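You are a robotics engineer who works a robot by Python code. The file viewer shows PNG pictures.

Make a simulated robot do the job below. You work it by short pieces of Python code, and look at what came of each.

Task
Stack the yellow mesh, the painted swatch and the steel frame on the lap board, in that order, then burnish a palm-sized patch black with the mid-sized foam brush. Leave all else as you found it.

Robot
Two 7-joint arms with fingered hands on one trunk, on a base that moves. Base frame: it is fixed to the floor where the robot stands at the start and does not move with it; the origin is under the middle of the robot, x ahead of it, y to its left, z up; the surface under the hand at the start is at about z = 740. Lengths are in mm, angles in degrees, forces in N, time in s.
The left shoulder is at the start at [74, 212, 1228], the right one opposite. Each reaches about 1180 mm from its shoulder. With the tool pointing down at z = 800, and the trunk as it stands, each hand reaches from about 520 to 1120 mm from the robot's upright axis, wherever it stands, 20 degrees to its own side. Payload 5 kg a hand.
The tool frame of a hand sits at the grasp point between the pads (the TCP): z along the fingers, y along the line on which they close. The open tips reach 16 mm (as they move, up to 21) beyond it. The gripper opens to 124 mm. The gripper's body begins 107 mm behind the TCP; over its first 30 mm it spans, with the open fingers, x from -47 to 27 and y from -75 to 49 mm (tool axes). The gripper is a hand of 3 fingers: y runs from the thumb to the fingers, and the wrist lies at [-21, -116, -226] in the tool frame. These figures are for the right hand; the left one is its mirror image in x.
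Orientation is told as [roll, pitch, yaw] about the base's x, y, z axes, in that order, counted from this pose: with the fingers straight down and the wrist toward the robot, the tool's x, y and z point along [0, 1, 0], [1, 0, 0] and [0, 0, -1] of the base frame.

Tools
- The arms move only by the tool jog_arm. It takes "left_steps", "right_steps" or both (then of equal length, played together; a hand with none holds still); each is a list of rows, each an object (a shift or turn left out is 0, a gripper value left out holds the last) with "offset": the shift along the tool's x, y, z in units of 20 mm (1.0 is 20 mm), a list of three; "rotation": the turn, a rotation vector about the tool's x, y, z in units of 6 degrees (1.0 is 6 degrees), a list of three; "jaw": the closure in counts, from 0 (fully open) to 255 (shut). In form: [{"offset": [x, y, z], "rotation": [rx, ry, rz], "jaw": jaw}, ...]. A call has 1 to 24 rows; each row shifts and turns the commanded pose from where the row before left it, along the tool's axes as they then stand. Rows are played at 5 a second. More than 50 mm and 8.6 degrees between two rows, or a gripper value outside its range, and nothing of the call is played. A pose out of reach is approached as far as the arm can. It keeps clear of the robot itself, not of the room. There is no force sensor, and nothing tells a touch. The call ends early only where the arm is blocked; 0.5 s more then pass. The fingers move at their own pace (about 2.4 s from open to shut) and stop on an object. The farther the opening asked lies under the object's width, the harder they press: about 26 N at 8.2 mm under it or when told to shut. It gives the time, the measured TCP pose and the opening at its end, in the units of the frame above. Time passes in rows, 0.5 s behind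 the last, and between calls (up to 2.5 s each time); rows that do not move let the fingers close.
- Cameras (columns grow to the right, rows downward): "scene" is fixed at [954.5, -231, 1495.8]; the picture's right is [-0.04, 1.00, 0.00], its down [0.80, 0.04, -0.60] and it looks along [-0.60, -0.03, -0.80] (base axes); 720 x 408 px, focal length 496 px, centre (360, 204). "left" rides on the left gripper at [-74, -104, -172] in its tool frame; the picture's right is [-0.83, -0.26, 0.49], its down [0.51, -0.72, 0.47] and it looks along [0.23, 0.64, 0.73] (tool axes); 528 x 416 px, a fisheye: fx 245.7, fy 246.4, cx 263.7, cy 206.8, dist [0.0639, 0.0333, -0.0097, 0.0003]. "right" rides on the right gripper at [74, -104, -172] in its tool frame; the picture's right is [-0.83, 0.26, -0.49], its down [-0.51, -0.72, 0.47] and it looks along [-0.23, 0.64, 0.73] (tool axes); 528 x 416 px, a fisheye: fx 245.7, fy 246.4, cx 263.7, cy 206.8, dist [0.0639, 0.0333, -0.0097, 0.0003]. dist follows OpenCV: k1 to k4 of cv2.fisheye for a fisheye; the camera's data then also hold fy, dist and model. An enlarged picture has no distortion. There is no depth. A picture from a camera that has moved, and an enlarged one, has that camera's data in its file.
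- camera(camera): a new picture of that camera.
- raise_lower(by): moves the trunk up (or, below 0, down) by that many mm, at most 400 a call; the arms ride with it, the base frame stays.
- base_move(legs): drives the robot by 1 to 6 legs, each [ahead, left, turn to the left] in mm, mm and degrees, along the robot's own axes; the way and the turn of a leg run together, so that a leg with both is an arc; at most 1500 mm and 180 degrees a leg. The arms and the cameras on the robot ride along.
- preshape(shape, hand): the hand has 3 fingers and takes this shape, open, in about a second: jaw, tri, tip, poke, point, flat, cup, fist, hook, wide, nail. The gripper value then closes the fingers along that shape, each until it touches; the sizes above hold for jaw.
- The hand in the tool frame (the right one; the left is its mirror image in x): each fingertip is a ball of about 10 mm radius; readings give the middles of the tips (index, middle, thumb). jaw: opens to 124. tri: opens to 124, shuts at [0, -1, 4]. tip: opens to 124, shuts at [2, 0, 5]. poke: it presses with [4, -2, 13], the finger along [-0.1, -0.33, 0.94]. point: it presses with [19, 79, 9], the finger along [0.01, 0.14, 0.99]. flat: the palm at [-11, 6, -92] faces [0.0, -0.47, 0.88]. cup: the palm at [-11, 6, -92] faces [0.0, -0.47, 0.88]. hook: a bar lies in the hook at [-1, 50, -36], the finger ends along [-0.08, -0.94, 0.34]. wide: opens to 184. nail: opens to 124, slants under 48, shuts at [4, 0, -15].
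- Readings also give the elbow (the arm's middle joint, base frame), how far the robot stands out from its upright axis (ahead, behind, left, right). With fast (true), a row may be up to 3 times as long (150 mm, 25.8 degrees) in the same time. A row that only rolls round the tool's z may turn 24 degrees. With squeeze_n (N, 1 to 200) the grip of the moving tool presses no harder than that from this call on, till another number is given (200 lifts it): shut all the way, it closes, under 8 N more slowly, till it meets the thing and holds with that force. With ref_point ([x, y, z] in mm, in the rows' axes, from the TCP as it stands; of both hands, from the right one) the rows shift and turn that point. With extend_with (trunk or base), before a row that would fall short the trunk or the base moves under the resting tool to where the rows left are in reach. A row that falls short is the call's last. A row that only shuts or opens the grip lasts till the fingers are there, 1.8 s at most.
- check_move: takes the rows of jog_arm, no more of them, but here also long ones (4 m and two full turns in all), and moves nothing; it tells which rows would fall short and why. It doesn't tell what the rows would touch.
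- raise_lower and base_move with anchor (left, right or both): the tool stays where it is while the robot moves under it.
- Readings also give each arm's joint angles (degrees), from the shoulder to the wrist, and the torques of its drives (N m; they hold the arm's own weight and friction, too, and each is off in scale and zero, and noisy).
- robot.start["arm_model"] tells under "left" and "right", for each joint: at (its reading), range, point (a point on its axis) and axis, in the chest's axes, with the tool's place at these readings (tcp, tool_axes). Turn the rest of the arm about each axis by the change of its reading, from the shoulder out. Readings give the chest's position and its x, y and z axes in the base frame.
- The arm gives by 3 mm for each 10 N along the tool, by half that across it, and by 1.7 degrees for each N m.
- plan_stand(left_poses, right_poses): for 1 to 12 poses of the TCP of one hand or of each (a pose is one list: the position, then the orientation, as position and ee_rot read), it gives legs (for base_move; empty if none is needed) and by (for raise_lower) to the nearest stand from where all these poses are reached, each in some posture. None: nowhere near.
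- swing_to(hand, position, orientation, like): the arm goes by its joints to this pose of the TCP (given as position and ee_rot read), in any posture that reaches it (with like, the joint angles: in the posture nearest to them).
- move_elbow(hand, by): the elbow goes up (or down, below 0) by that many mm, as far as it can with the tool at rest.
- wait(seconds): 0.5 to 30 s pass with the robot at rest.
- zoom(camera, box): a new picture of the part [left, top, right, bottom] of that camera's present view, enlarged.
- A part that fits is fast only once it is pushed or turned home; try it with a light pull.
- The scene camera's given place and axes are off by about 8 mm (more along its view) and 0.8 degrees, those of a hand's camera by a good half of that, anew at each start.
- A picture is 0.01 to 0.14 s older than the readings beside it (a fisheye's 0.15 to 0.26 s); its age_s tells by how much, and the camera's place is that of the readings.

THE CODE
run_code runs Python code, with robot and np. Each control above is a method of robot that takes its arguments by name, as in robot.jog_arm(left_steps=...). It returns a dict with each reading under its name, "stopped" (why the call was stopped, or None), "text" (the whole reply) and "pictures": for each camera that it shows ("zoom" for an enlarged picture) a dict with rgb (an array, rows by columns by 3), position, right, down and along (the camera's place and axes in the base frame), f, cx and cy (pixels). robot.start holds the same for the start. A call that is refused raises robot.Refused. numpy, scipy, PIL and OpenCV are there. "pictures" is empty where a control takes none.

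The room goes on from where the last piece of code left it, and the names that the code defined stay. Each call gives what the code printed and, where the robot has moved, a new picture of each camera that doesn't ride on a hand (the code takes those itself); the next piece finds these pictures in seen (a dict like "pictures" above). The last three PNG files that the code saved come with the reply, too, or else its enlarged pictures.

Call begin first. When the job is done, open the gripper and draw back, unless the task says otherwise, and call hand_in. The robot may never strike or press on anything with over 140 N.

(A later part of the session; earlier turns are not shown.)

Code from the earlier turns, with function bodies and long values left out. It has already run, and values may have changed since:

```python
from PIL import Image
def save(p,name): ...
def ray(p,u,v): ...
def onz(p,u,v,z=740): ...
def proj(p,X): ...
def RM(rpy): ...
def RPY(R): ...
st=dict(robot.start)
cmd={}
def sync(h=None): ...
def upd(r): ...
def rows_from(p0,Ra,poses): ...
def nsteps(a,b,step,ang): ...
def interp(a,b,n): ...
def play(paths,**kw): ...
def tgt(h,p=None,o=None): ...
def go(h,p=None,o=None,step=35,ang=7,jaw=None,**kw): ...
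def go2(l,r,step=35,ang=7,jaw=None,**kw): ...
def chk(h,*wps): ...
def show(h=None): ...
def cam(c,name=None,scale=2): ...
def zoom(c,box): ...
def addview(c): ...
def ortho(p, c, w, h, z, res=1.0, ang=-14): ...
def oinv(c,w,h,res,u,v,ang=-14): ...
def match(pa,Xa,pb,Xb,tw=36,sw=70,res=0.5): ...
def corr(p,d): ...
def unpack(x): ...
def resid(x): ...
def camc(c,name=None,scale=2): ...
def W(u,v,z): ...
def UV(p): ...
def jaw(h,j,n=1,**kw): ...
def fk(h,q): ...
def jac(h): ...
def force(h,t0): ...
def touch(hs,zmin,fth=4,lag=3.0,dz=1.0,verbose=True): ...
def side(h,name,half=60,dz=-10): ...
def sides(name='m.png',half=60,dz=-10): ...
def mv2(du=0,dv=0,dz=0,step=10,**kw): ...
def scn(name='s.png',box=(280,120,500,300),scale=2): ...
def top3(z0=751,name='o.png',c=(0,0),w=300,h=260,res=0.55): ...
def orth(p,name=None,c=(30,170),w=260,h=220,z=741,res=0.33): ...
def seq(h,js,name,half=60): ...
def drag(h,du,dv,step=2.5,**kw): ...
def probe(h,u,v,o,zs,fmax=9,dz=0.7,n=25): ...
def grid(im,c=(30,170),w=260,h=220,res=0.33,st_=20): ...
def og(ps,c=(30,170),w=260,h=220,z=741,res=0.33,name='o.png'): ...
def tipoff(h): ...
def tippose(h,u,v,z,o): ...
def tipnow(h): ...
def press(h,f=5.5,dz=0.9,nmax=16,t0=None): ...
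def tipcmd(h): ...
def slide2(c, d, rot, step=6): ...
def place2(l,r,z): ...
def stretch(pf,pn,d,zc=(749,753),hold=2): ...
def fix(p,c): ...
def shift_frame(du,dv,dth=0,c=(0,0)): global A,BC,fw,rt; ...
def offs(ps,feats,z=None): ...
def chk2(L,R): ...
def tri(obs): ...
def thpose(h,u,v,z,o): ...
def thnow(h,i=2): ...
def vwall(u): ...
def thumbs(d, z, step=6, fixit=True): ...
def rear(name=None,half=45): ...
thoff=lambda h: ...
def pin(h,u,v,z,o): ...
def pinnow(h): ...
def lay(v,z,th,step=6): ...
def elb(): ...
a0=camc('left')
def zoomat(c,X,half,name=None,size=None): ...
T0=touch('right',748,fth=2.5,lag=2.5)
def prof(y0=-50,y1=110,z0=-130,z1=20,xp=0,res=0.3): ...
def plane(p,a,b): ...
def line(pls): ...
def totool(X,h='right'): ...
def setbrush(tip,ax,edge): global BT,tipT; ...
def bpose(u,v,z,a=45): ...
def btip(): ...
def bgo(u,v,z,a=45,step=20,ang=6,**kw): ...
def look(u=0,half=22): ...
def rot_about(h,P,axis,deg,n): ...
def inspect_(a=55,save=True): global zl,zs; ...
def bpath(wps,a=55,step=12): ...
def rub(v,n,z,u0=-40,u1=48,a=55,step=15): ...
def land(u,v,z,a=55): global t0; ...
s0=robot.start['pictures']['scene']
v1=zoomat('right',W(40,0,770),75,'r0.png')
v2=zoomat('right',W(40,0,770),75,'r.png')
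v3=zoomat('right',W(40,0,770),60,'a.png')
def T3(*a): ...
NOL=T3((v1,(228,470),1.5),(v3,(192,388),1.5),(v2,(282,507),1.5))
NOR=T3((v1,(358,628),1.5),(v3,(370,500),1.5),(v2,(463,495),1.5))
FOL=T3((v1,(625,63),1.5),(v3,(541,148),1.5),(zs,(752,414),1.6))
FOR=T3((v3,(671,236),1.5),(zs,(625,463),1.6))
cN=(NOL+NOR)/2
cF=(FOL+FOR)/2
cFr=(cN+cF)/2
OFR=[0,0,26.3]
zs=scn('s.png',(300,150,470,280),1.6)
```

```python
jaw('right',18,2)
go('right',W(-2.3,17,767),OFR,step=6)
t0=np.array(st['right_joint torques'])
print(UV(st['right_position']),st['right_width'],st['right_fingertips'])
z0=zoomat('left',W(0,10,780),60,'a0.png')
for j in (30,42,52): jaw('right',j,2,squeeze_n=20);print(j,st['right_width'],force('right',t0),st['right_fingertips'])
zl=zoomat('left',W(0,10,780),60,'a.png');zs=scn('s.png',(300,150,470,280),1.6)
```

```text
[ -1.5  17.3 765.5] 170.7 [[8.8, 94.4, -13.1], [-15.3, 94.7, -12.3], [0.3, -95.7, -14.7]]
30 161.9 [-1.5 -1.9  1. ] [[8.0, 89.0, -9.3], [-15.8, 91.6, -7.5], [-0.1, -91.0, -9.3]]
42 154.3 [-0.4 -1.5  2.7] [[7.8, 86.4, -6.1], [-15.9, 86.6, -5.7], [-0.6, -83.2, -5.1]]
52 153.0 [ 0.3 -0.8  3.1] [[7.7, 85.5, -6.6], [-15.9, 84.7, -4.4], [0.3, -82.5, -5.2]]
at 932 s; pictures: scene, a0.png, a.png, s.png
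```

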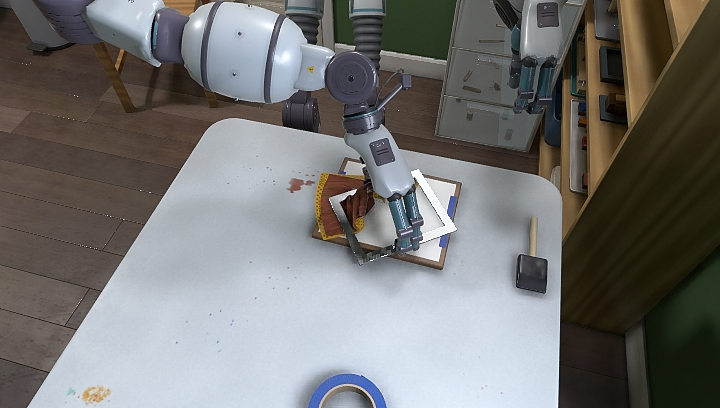

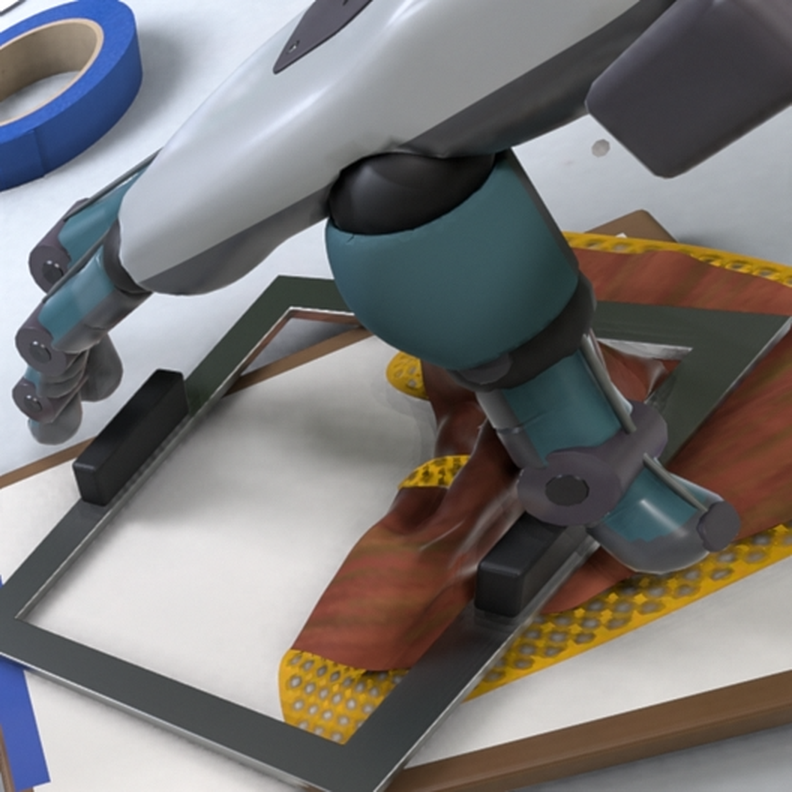

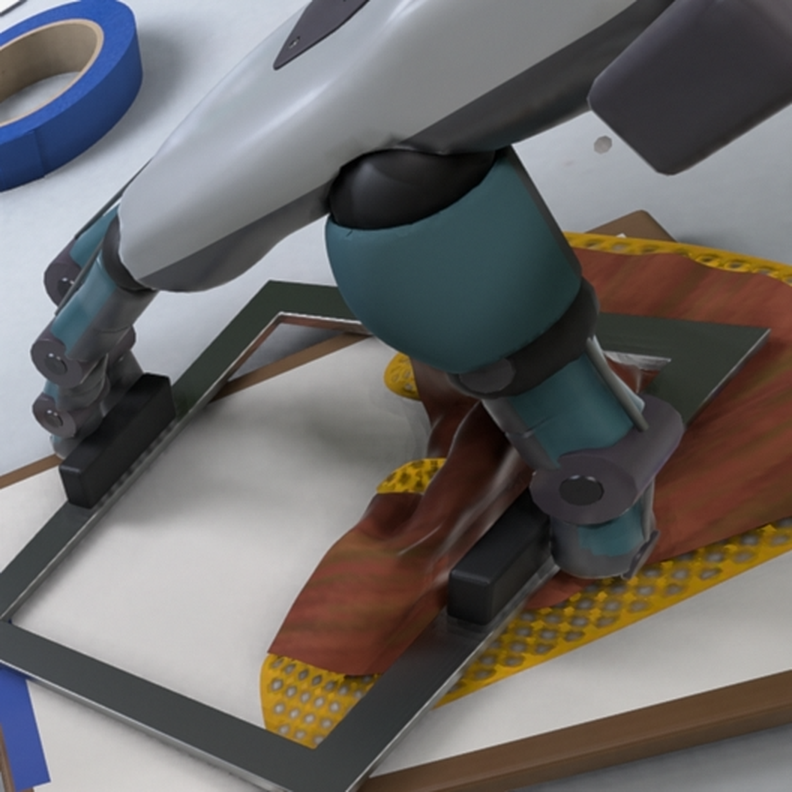

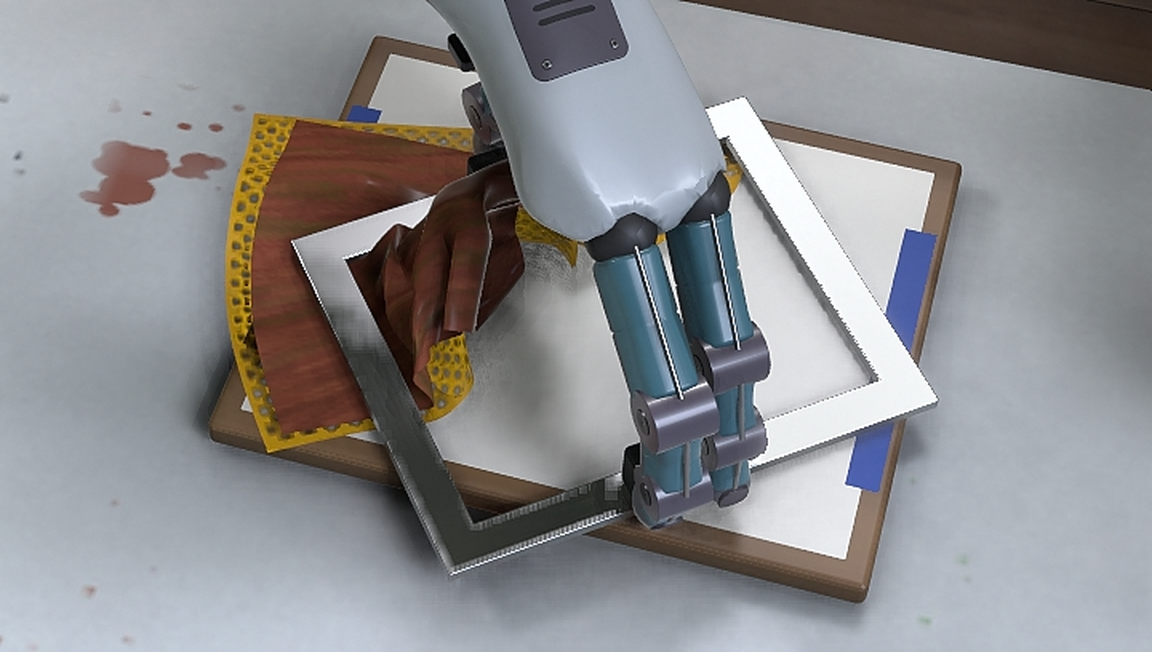

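```python
jaw('right',70,3,squeeze_n=22);print(st['right_width'],st['right_fingertips'],force('right',t0))
go('right',W(-2.3,17,782),step=4);print(st['right_width'],force('right',t0))
z0=zoomat('left',W(0,10,790),65,'a0.png')
go('right',W(-2.3,17,805),step=5);print(st['right_width'],force('right',t0))
zl=zoomat('left',W(0,10,790),65,'a.png');zs=scn('s.png',(300,140,470,280),1.6)
```

```text
152.7 [[7.7, 85.5, -6.6], [-15.9, 84.7, -4.4], [0.3, -81.6, -5.3]] [ 0.1 -1.   2.7]
152.3 [-0.3 -0.4 -4.3]
152.3 [-1.9 -2.1 -1.5]
at 935 s; pictures: scene, a0.png, a.png, s.png
```

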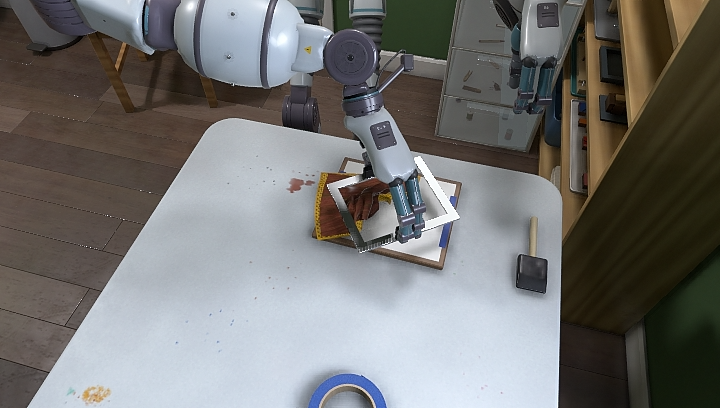

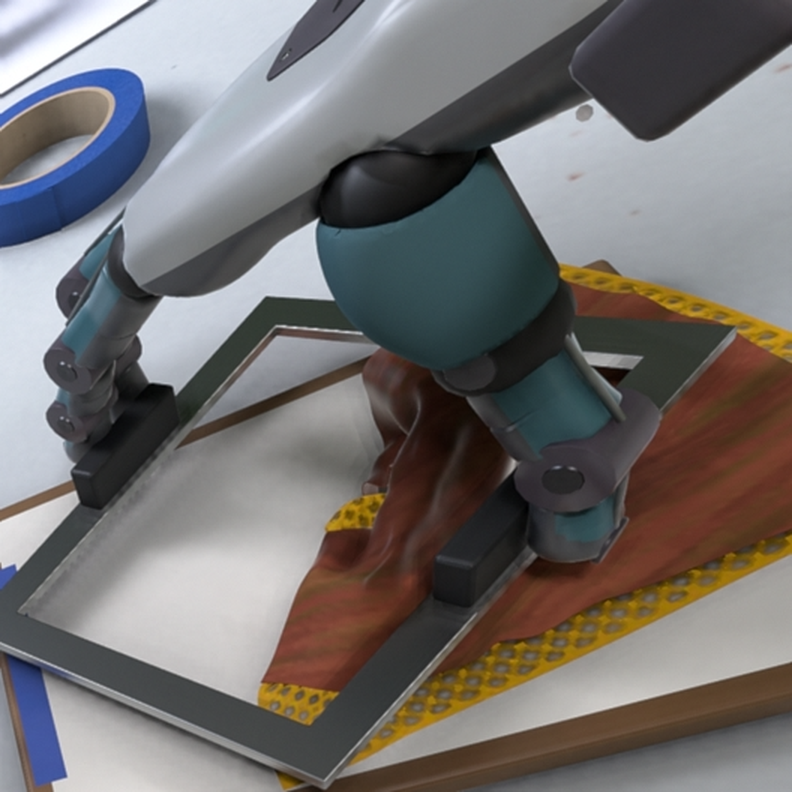

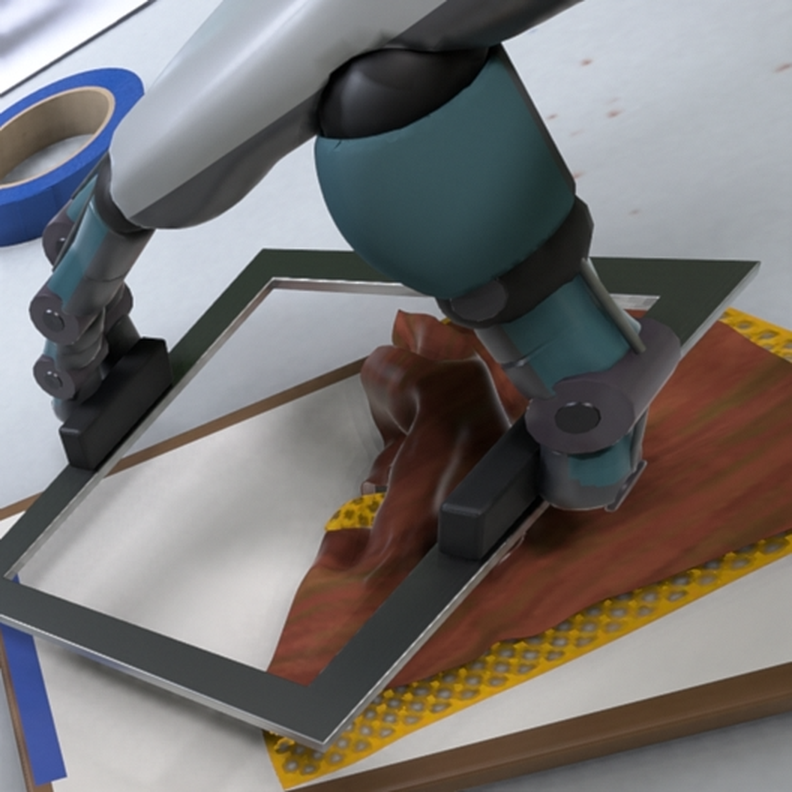

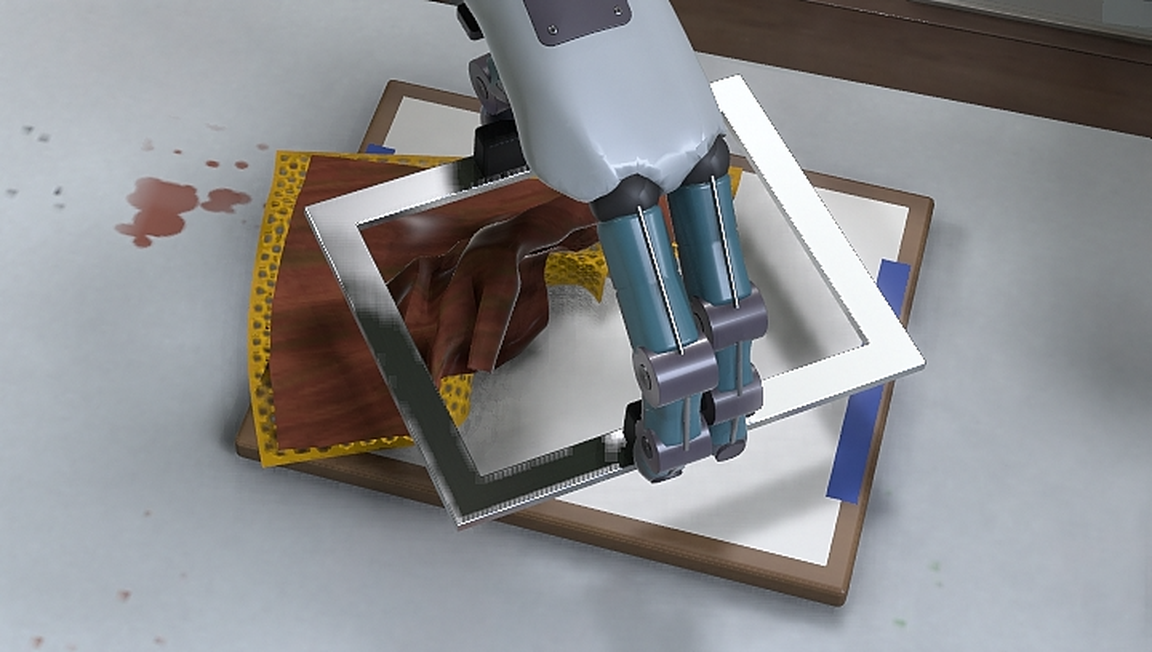

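```python
for q in [(237,610),(454,671),(110,803)]: print('mesh start',UV(onz(fix(dict(s0),'scene'),q[0]/2,q[1]/2,741)))
print(chk('right',(W(-2.3,17,850),OFR),(W(285,215,850),[0,0,-14]),(W(285,215,750),[0,0,-14])))
go('right',W(-2.3,17,850),step=10)
go('right',W(285,215,840),[0,0,-14],step=22,ang=4)
go('right',W(285,215,765),step=10)
zs=cam('scene','s.png',2);print(st['right_width'])
```

```text
mesh start [379.8 317.  741. ]
mesh start [183.6 314.3 741. ]
mesh start [381.3 478.6 741. ]
every row is in reach
right fingertips at the last pose, as now bent (base frame): [[615.0, -547.0, 754.0], [609.0, -570.0, 753.0], [452.0, -516.0, 754.0]]
152.3
at 943 s; pictures: scene, s.png
```

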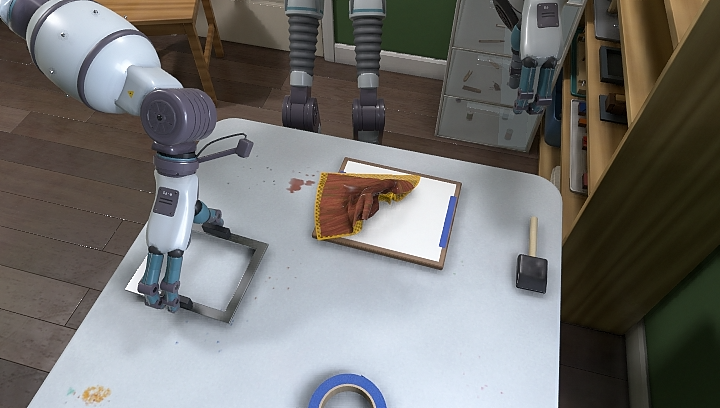

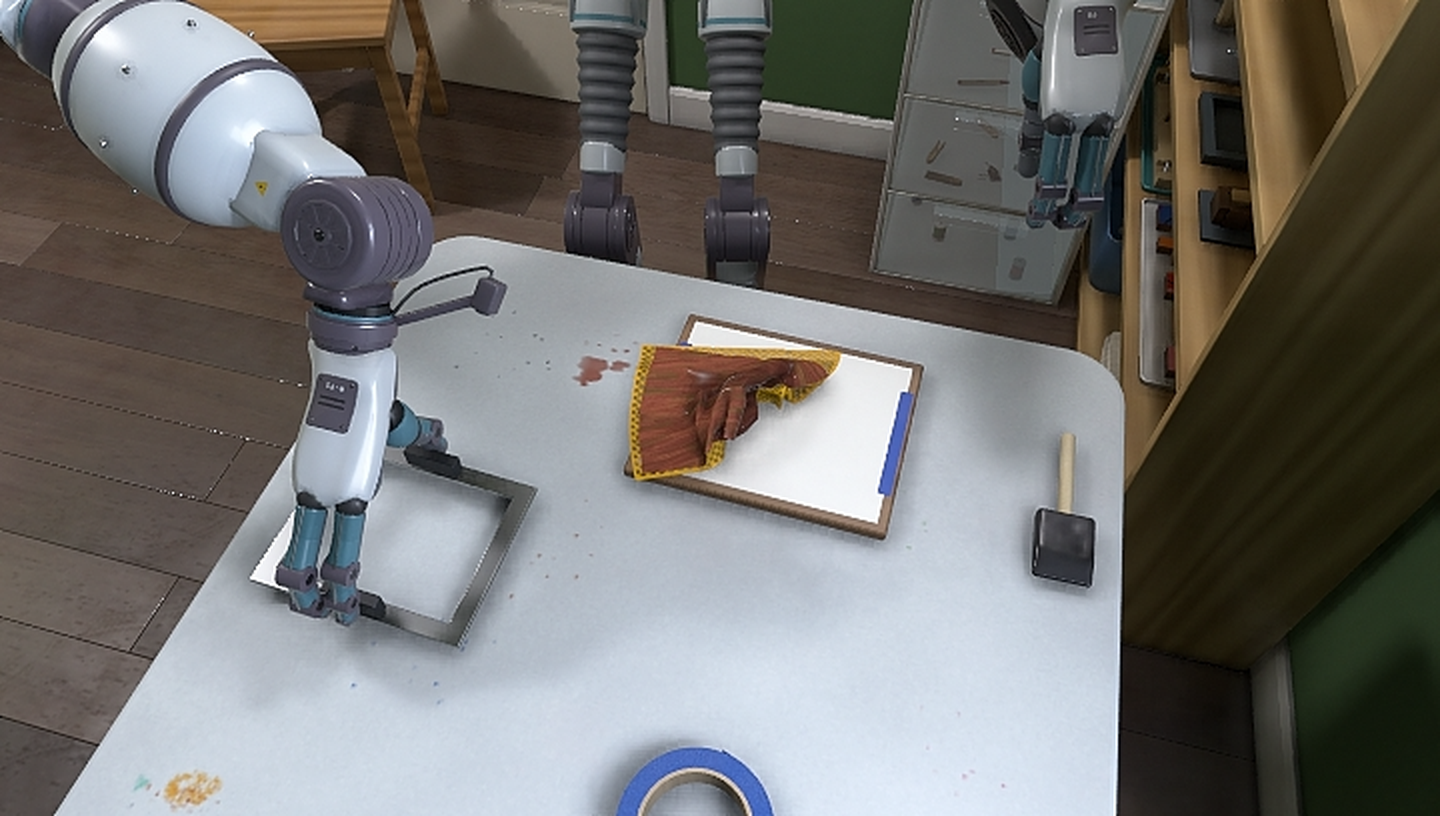

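```python
go('right',W(285,300,765),step=15)
go('right',W(285,300,757),step=4)
touch('right',747,fth=4.5,lag=2.2)
FRAMEPARK=(cmd['right'][0].copy(),cmd['right'][1].copy());print(UV(st['right_position']))
for j in (50,40,28,15): jaw('right',j,2)
go('right',W(285,300,790),step=8);go('right',W(270,250,880),step=30)
r=upd(robot.preshape(shape='tip',hand='right'))
go('right',W(230,60,900),[0,0,30],step=30)
v3=zoomat('right',W(50,0,765),65,'a.png')
zs=scn('s.png',(305,155,435,250),2)
og([zs,v3],c=(40,0),w=260,h=240,z=757,res=0.33)
```

```text
right cmd 756.0 z 756.8 lag 1.3 f [ 1.3  0.7 -0.1] w 152.3 |
 right cmd 755.0 z 755.0 lag 0.5 f [-0.7 -0.3  1.5] w 151.7 |
 right cmd 754.0 z 753.0 lag -0.5 f [-0.9 -0.7  2.3] w 151.8 |
 right cmd 753.0 z 754.1 lag 1.6 f [0.8 0.3 3.3] w 152.0 |
 right cmd 752.0 z 753.7 lag 2.2 f [-0.4  0.2  5. ] w 152.0 |
[284.5 300.6 753.7]
at 958 s; pictures: scene, a.png, s.png, o.png
```

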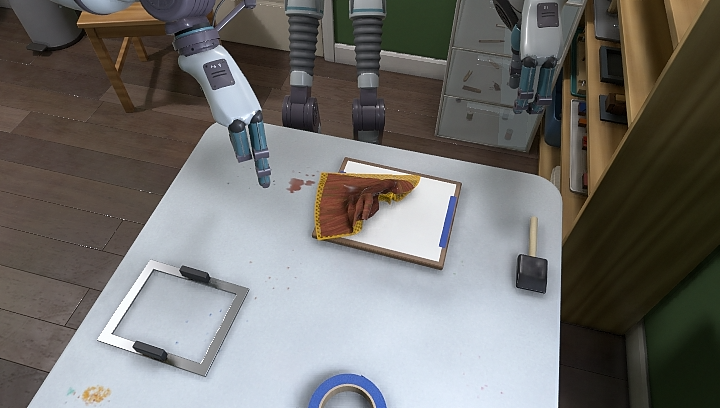

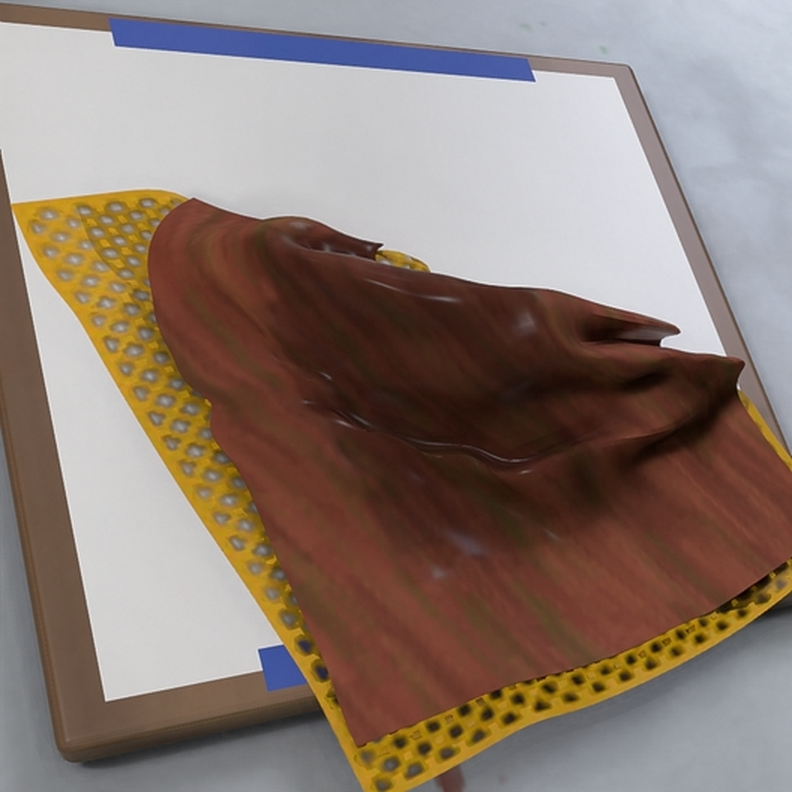

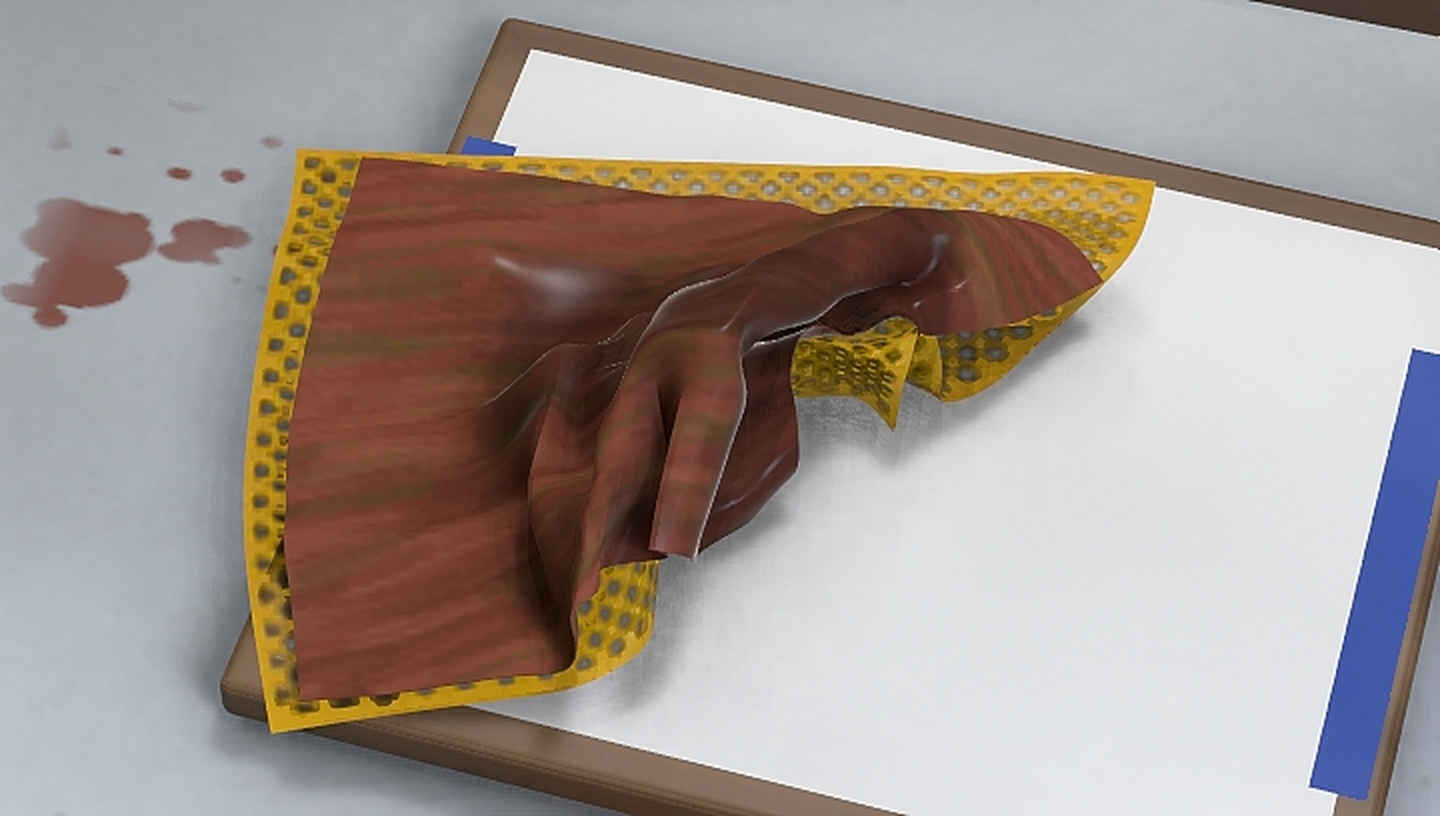

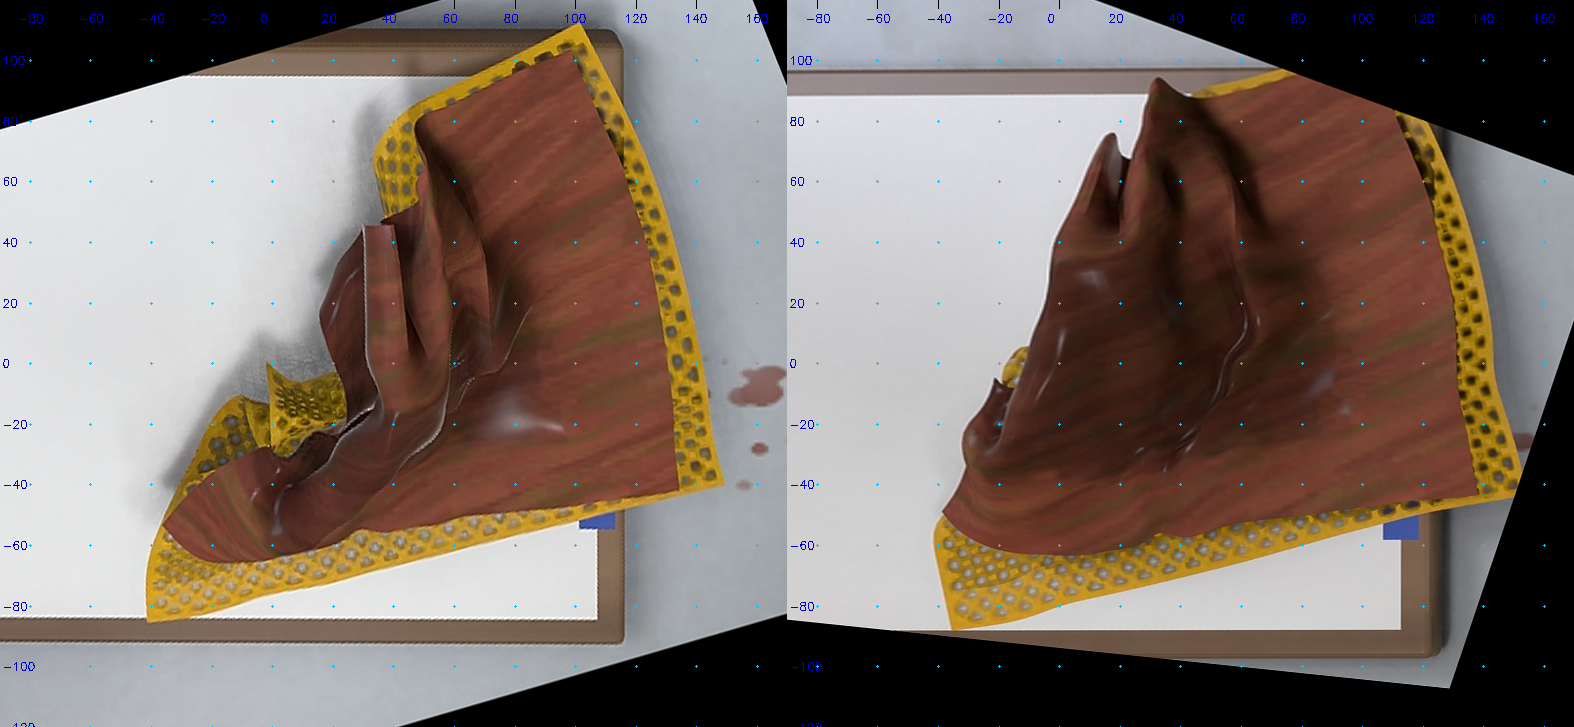

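```python
zs=scn('s.png',(345,170,415,230),2)
zl=zoomat('left',W(25,0,770),36,'a.png',2)
print(chk('right',(W(100,150,900),[0,0,70]),(W(100,100,880),[0,0,95])))
print(chk('left',(W(-120,-80,880),[0,0,-40]),(W(-60,30,880),[0,0,-80]),(W(0,60,860),[0,0,-104])))
```

```text
every row is in reach
right fingertips at the last pose, as now bent (base frame): [[459.0, -257.0, 877.0], [478.0, -330.0, 937.0], [471.0, -399.0, 878.0]]
every row is in reach
left fingertips at the last pose, as now bent (base frame): [[434.0, -249.0, 854.0], [456.0, -255.0, 854.0], [458.0, -186.0, 856.0]]
at 962 s; pictures: scene, s.png, a.png
```

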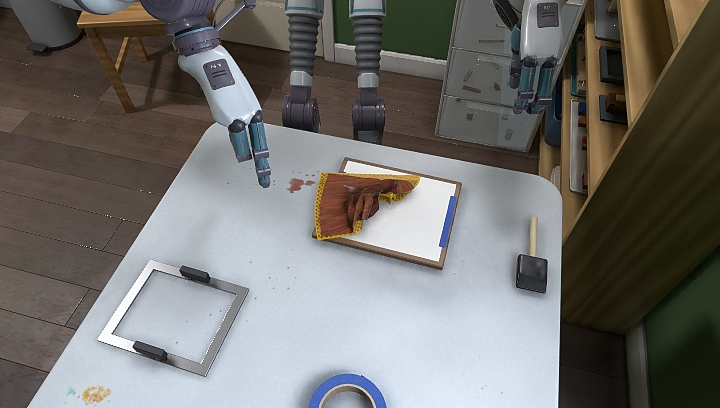

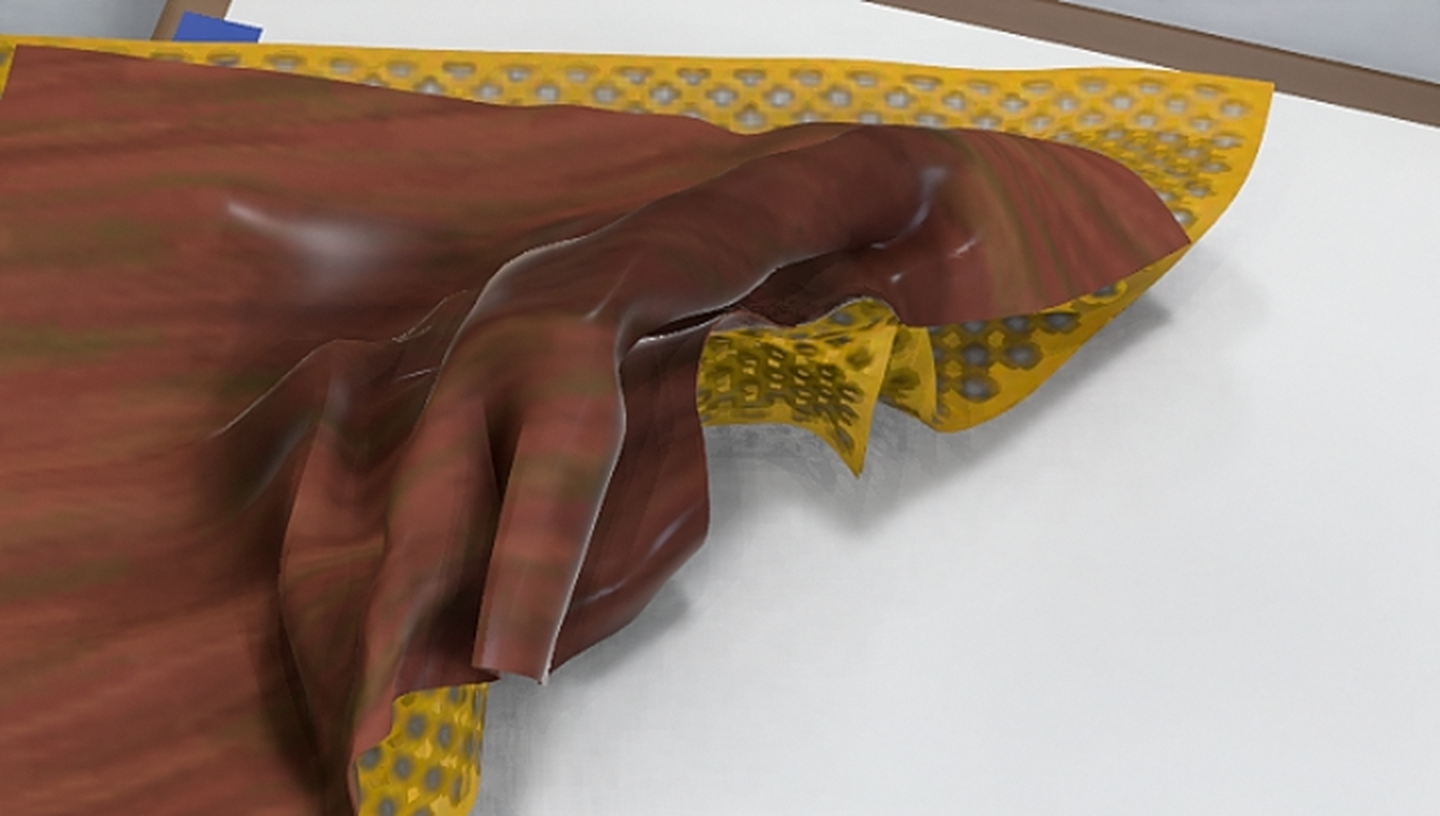

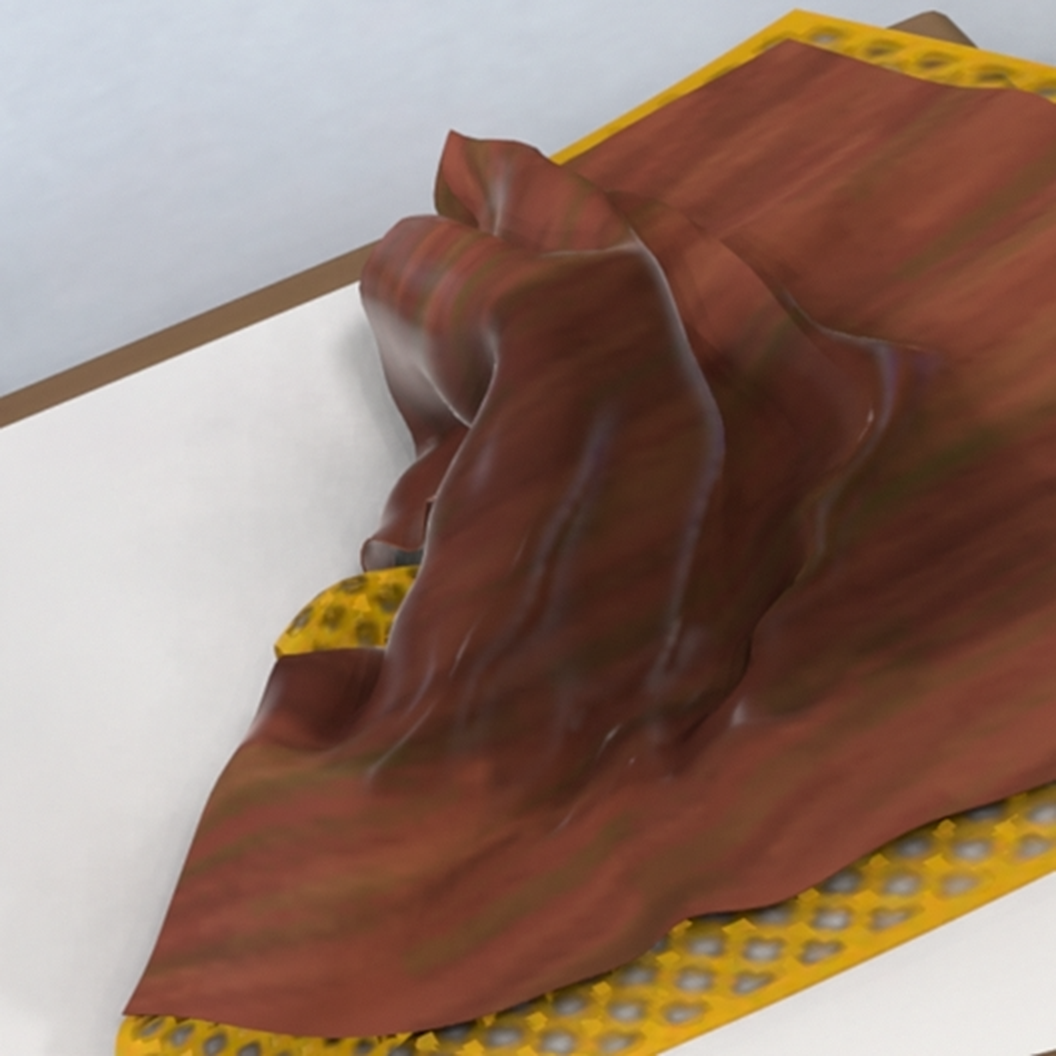

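```python
go('left',W(-150,-100,900),[0,0,-30],step=30);elb()
r=upd(robot.preshape(shape='tip',hand='left'))
go('left',W(-110,30,860),[0,0,-60],step=30);elb()
go('left',W(-70,110,830),[0,0,-85],step=25);elb()
show('left')
zl=zoomat('left',W(25,10,770),50,'a.png',2);pl=camc('left','l.png')
```

```text
L elbow [-93.1, 143.5, 860.6] out y 226 R elbow [137.8, -925.4, 1181.3]
L elbow [26.7, 97.5, 880.3] out y 181 R elbow [137.8, -925.4, 1181.3]
L elbow [115.0, 45.4, 913.6] out y 127 R elbow [139.1, -927.9, 1180.5]
left pos [514.3, -164.1, 828.9] rot [0.0, 0.1, -85.0] cmd [ 515.2 -164.3  830. ] [  0.   0. -85.] w 111.8 
   q [67.9, 25.8, -20.4, 81.8, 70.0, -96.3, -60.8] elb [115.0, 45.4, 913.6] tips [[-1.1, 67.4, 3.5], [13.2, -3.7, -55.6], [0.6, -72.4, 1.2]]
at 970 s; pictures: scene, a.png, l.png
```

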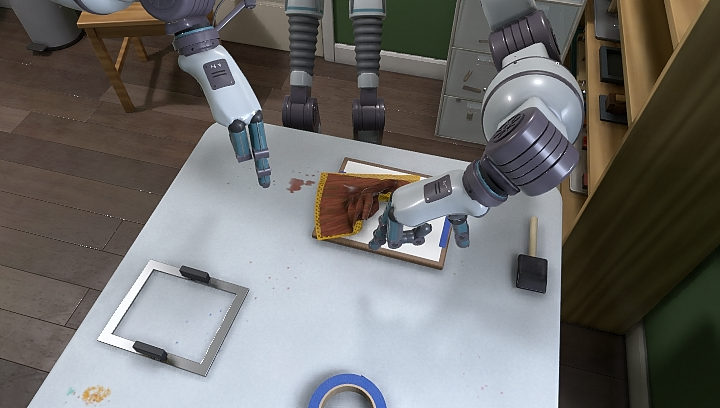

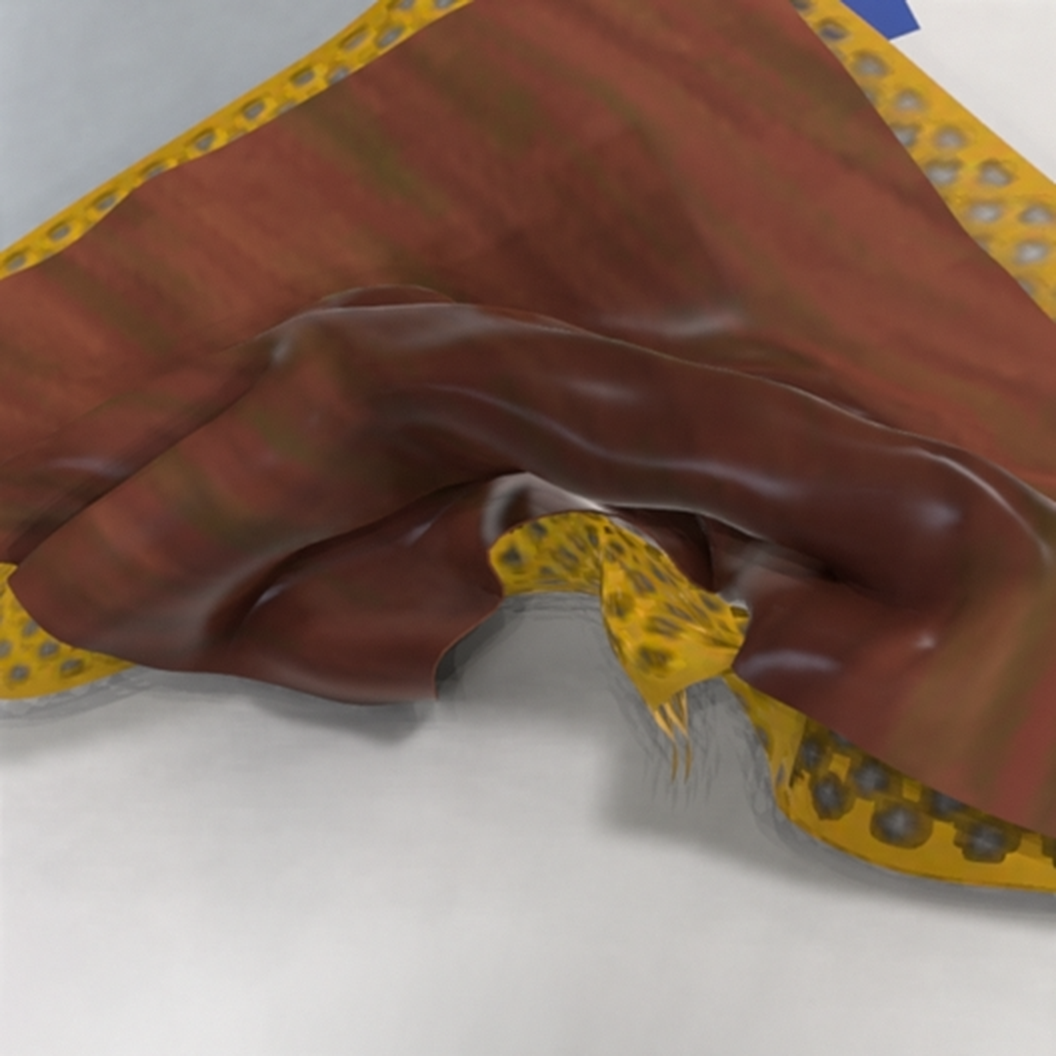

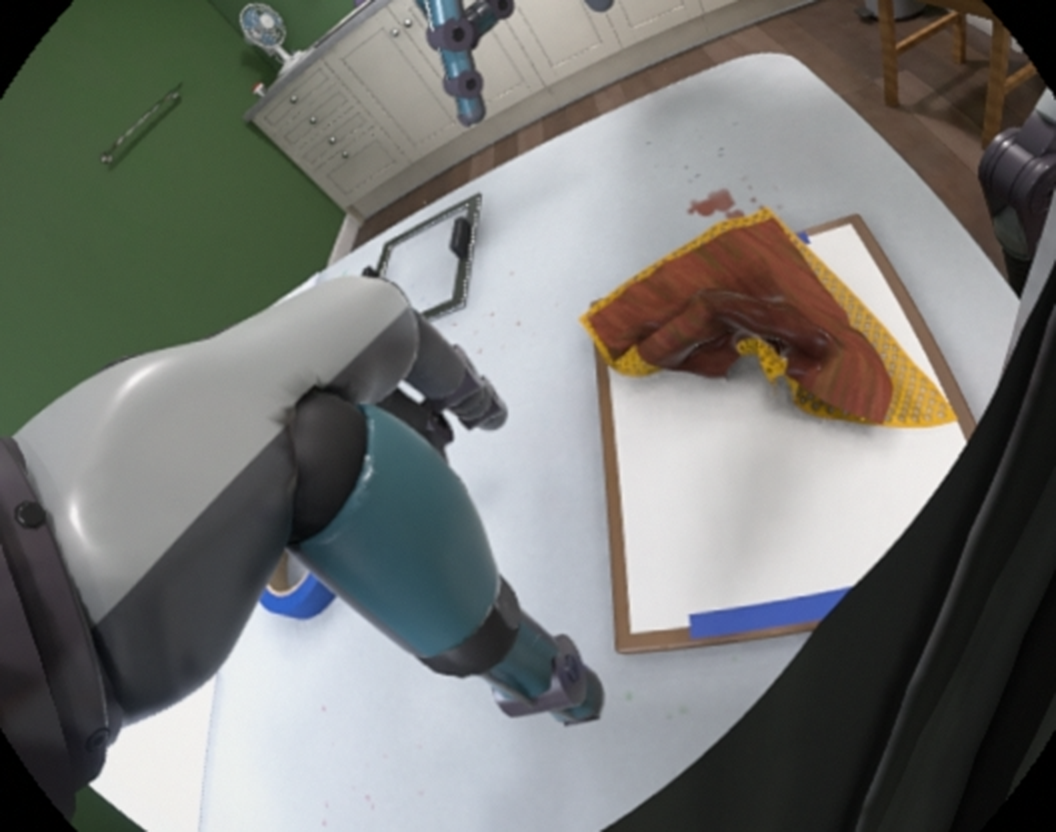

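```python
vl1=zl
print('mesh apex');T3((zs,(858,477),2),(vl1,(655,712),2))
print('mesh top');T3((zs,(895,320),2),(vl1,(733,668),2))
print('mesh left edge low');T3((zs,(940,430),2),(vl1,(790,822),2))
print('swatch low corner');T3((zs,(708,535),2),(vl1,(437,697),2))
print('swatch/mesh meet');T3((zs,(702,425),2),(vl1,(502,597),2))
print('ridge end');T3((zs,(545,680),2),(vl1,(12,590),2))
print('swatch NL');T3((zs,(1190,243),2),(pl,(885,422),2),(v3,(192,198),1.5))
print('mesh NL');T3((zs,(1273,83),2),(pl,(957,421),2),(v3,(12,203),1.5))
go('left',W(-60,60,800),[0,-25,-75],step=20);elb()
vl2=zoomat('left',W(25,10,765),60,'a.png',2)
```

```text
mesh apex
[  1.4  -3.5 756.9] [4.6, 4.6]
mesh top
[ -3.  -12.8 775.9] [0.2, 0.2]
mesh left edge low
[ -9.8 -15.4 751.3] [0.6, 0.6]
swatch low corner
[ 14.9  16.5 758.2] [0.3, 0.3]
swatch/mesh meet
[ 18.8   6.6 769.2] [0.5, 0.5]
ridge end
[ 26.9  61.7 784.2] [3.4, 3.4]
swatch NL
[-35.6 -50.5 761.2] [1.8, 2.5, 1.5]
mesh NL
[-40.3 -88.8 752.9] [0.8, 1.2, 1.2]
L elbow [3.5, 49.0, 839.2] out y 146 R elbow [135.7, -926.3, 1183.7]
at 973 s; pictures: scene, a.png
```

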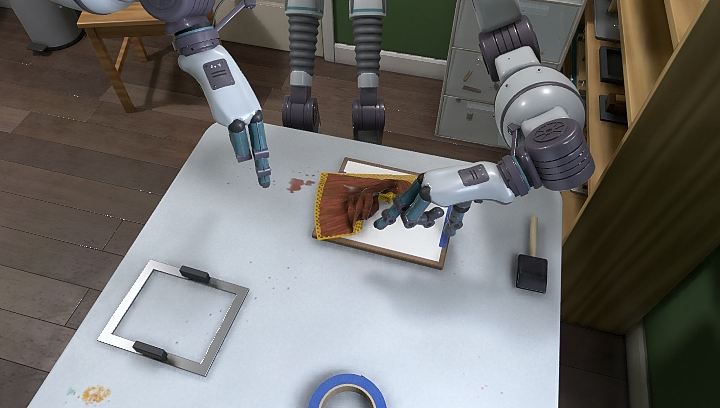

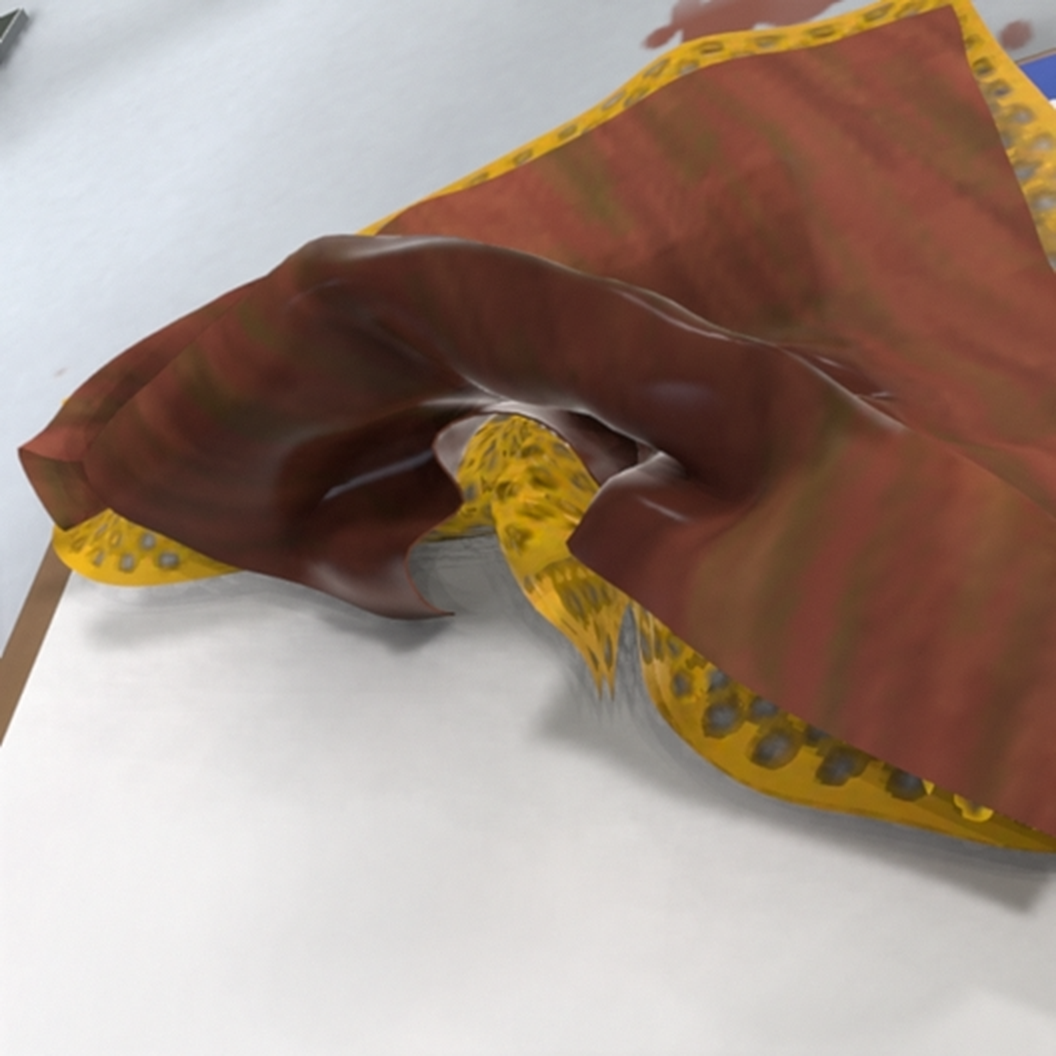

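```python
go('left',W(-70,55,830),[0,-20,-85],step=20)
r=upd(robot.preshape(shape='point',hand='right'));jaw('right',0,2);print(st['right_fingertips'])
OPIN=[0,-12,55]
print(chk('right',tippose('right',102,60,830,OPIN),tippose('right',102,60,762,OPIN)))
go('right',*tippose('right',102,60,830,OPIN),step=30)
go('right',*tippose('right',102,60,772,OPIN),step=15)
go('right',*tippose('right',102,60,768,OPIN),step=4)
T0['right']=press('right',7)
for j in (150,175,185): jaw('left',j,2);print(j,st['left_width'],st['left_fingertips'])
vl=zoomat('left',W(35,40,770),60,'a.png');zs=scn('s.png',(305,155,435,250),2);vr=zoomat('right',W(35,40,770),70,'r.png')
```

```text
[[18.7, 76.9, 0.0], [-14.1, -10.0, -68.4], [23.0, 36.8, -32.1]]
every row is in reach
right fingertips at the last pose, as now bent (base frame): [[426.0, -320.0, 764.0], [396.0, -420.0, 813.0], [396.0, -355.0, 787.0]]
right press [3.1 2.9 2.5 1.8 2.  1.7 3.7 5.5 5.3 5.2 7.5] tip [102.   61.5 762.7] lag 1.9
150 52.7 [[0.2, 35.9, 5.1], [13.2, -2.9, -57.1], [0.3, -37.2, 4.1]]
175 37.1 [[-1.0, 29.9, 5.6], [13.2, -2.9, -57.1], [0.4, -29.6, 3.7]]
185 34.6 [[-2.0, 24.9, 4.9], [13.2, -2.9, -57.1], [-0.1, -27.7, 2.4]]
at 992 s; pictures: scene, a.png, s.png, r.png
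```

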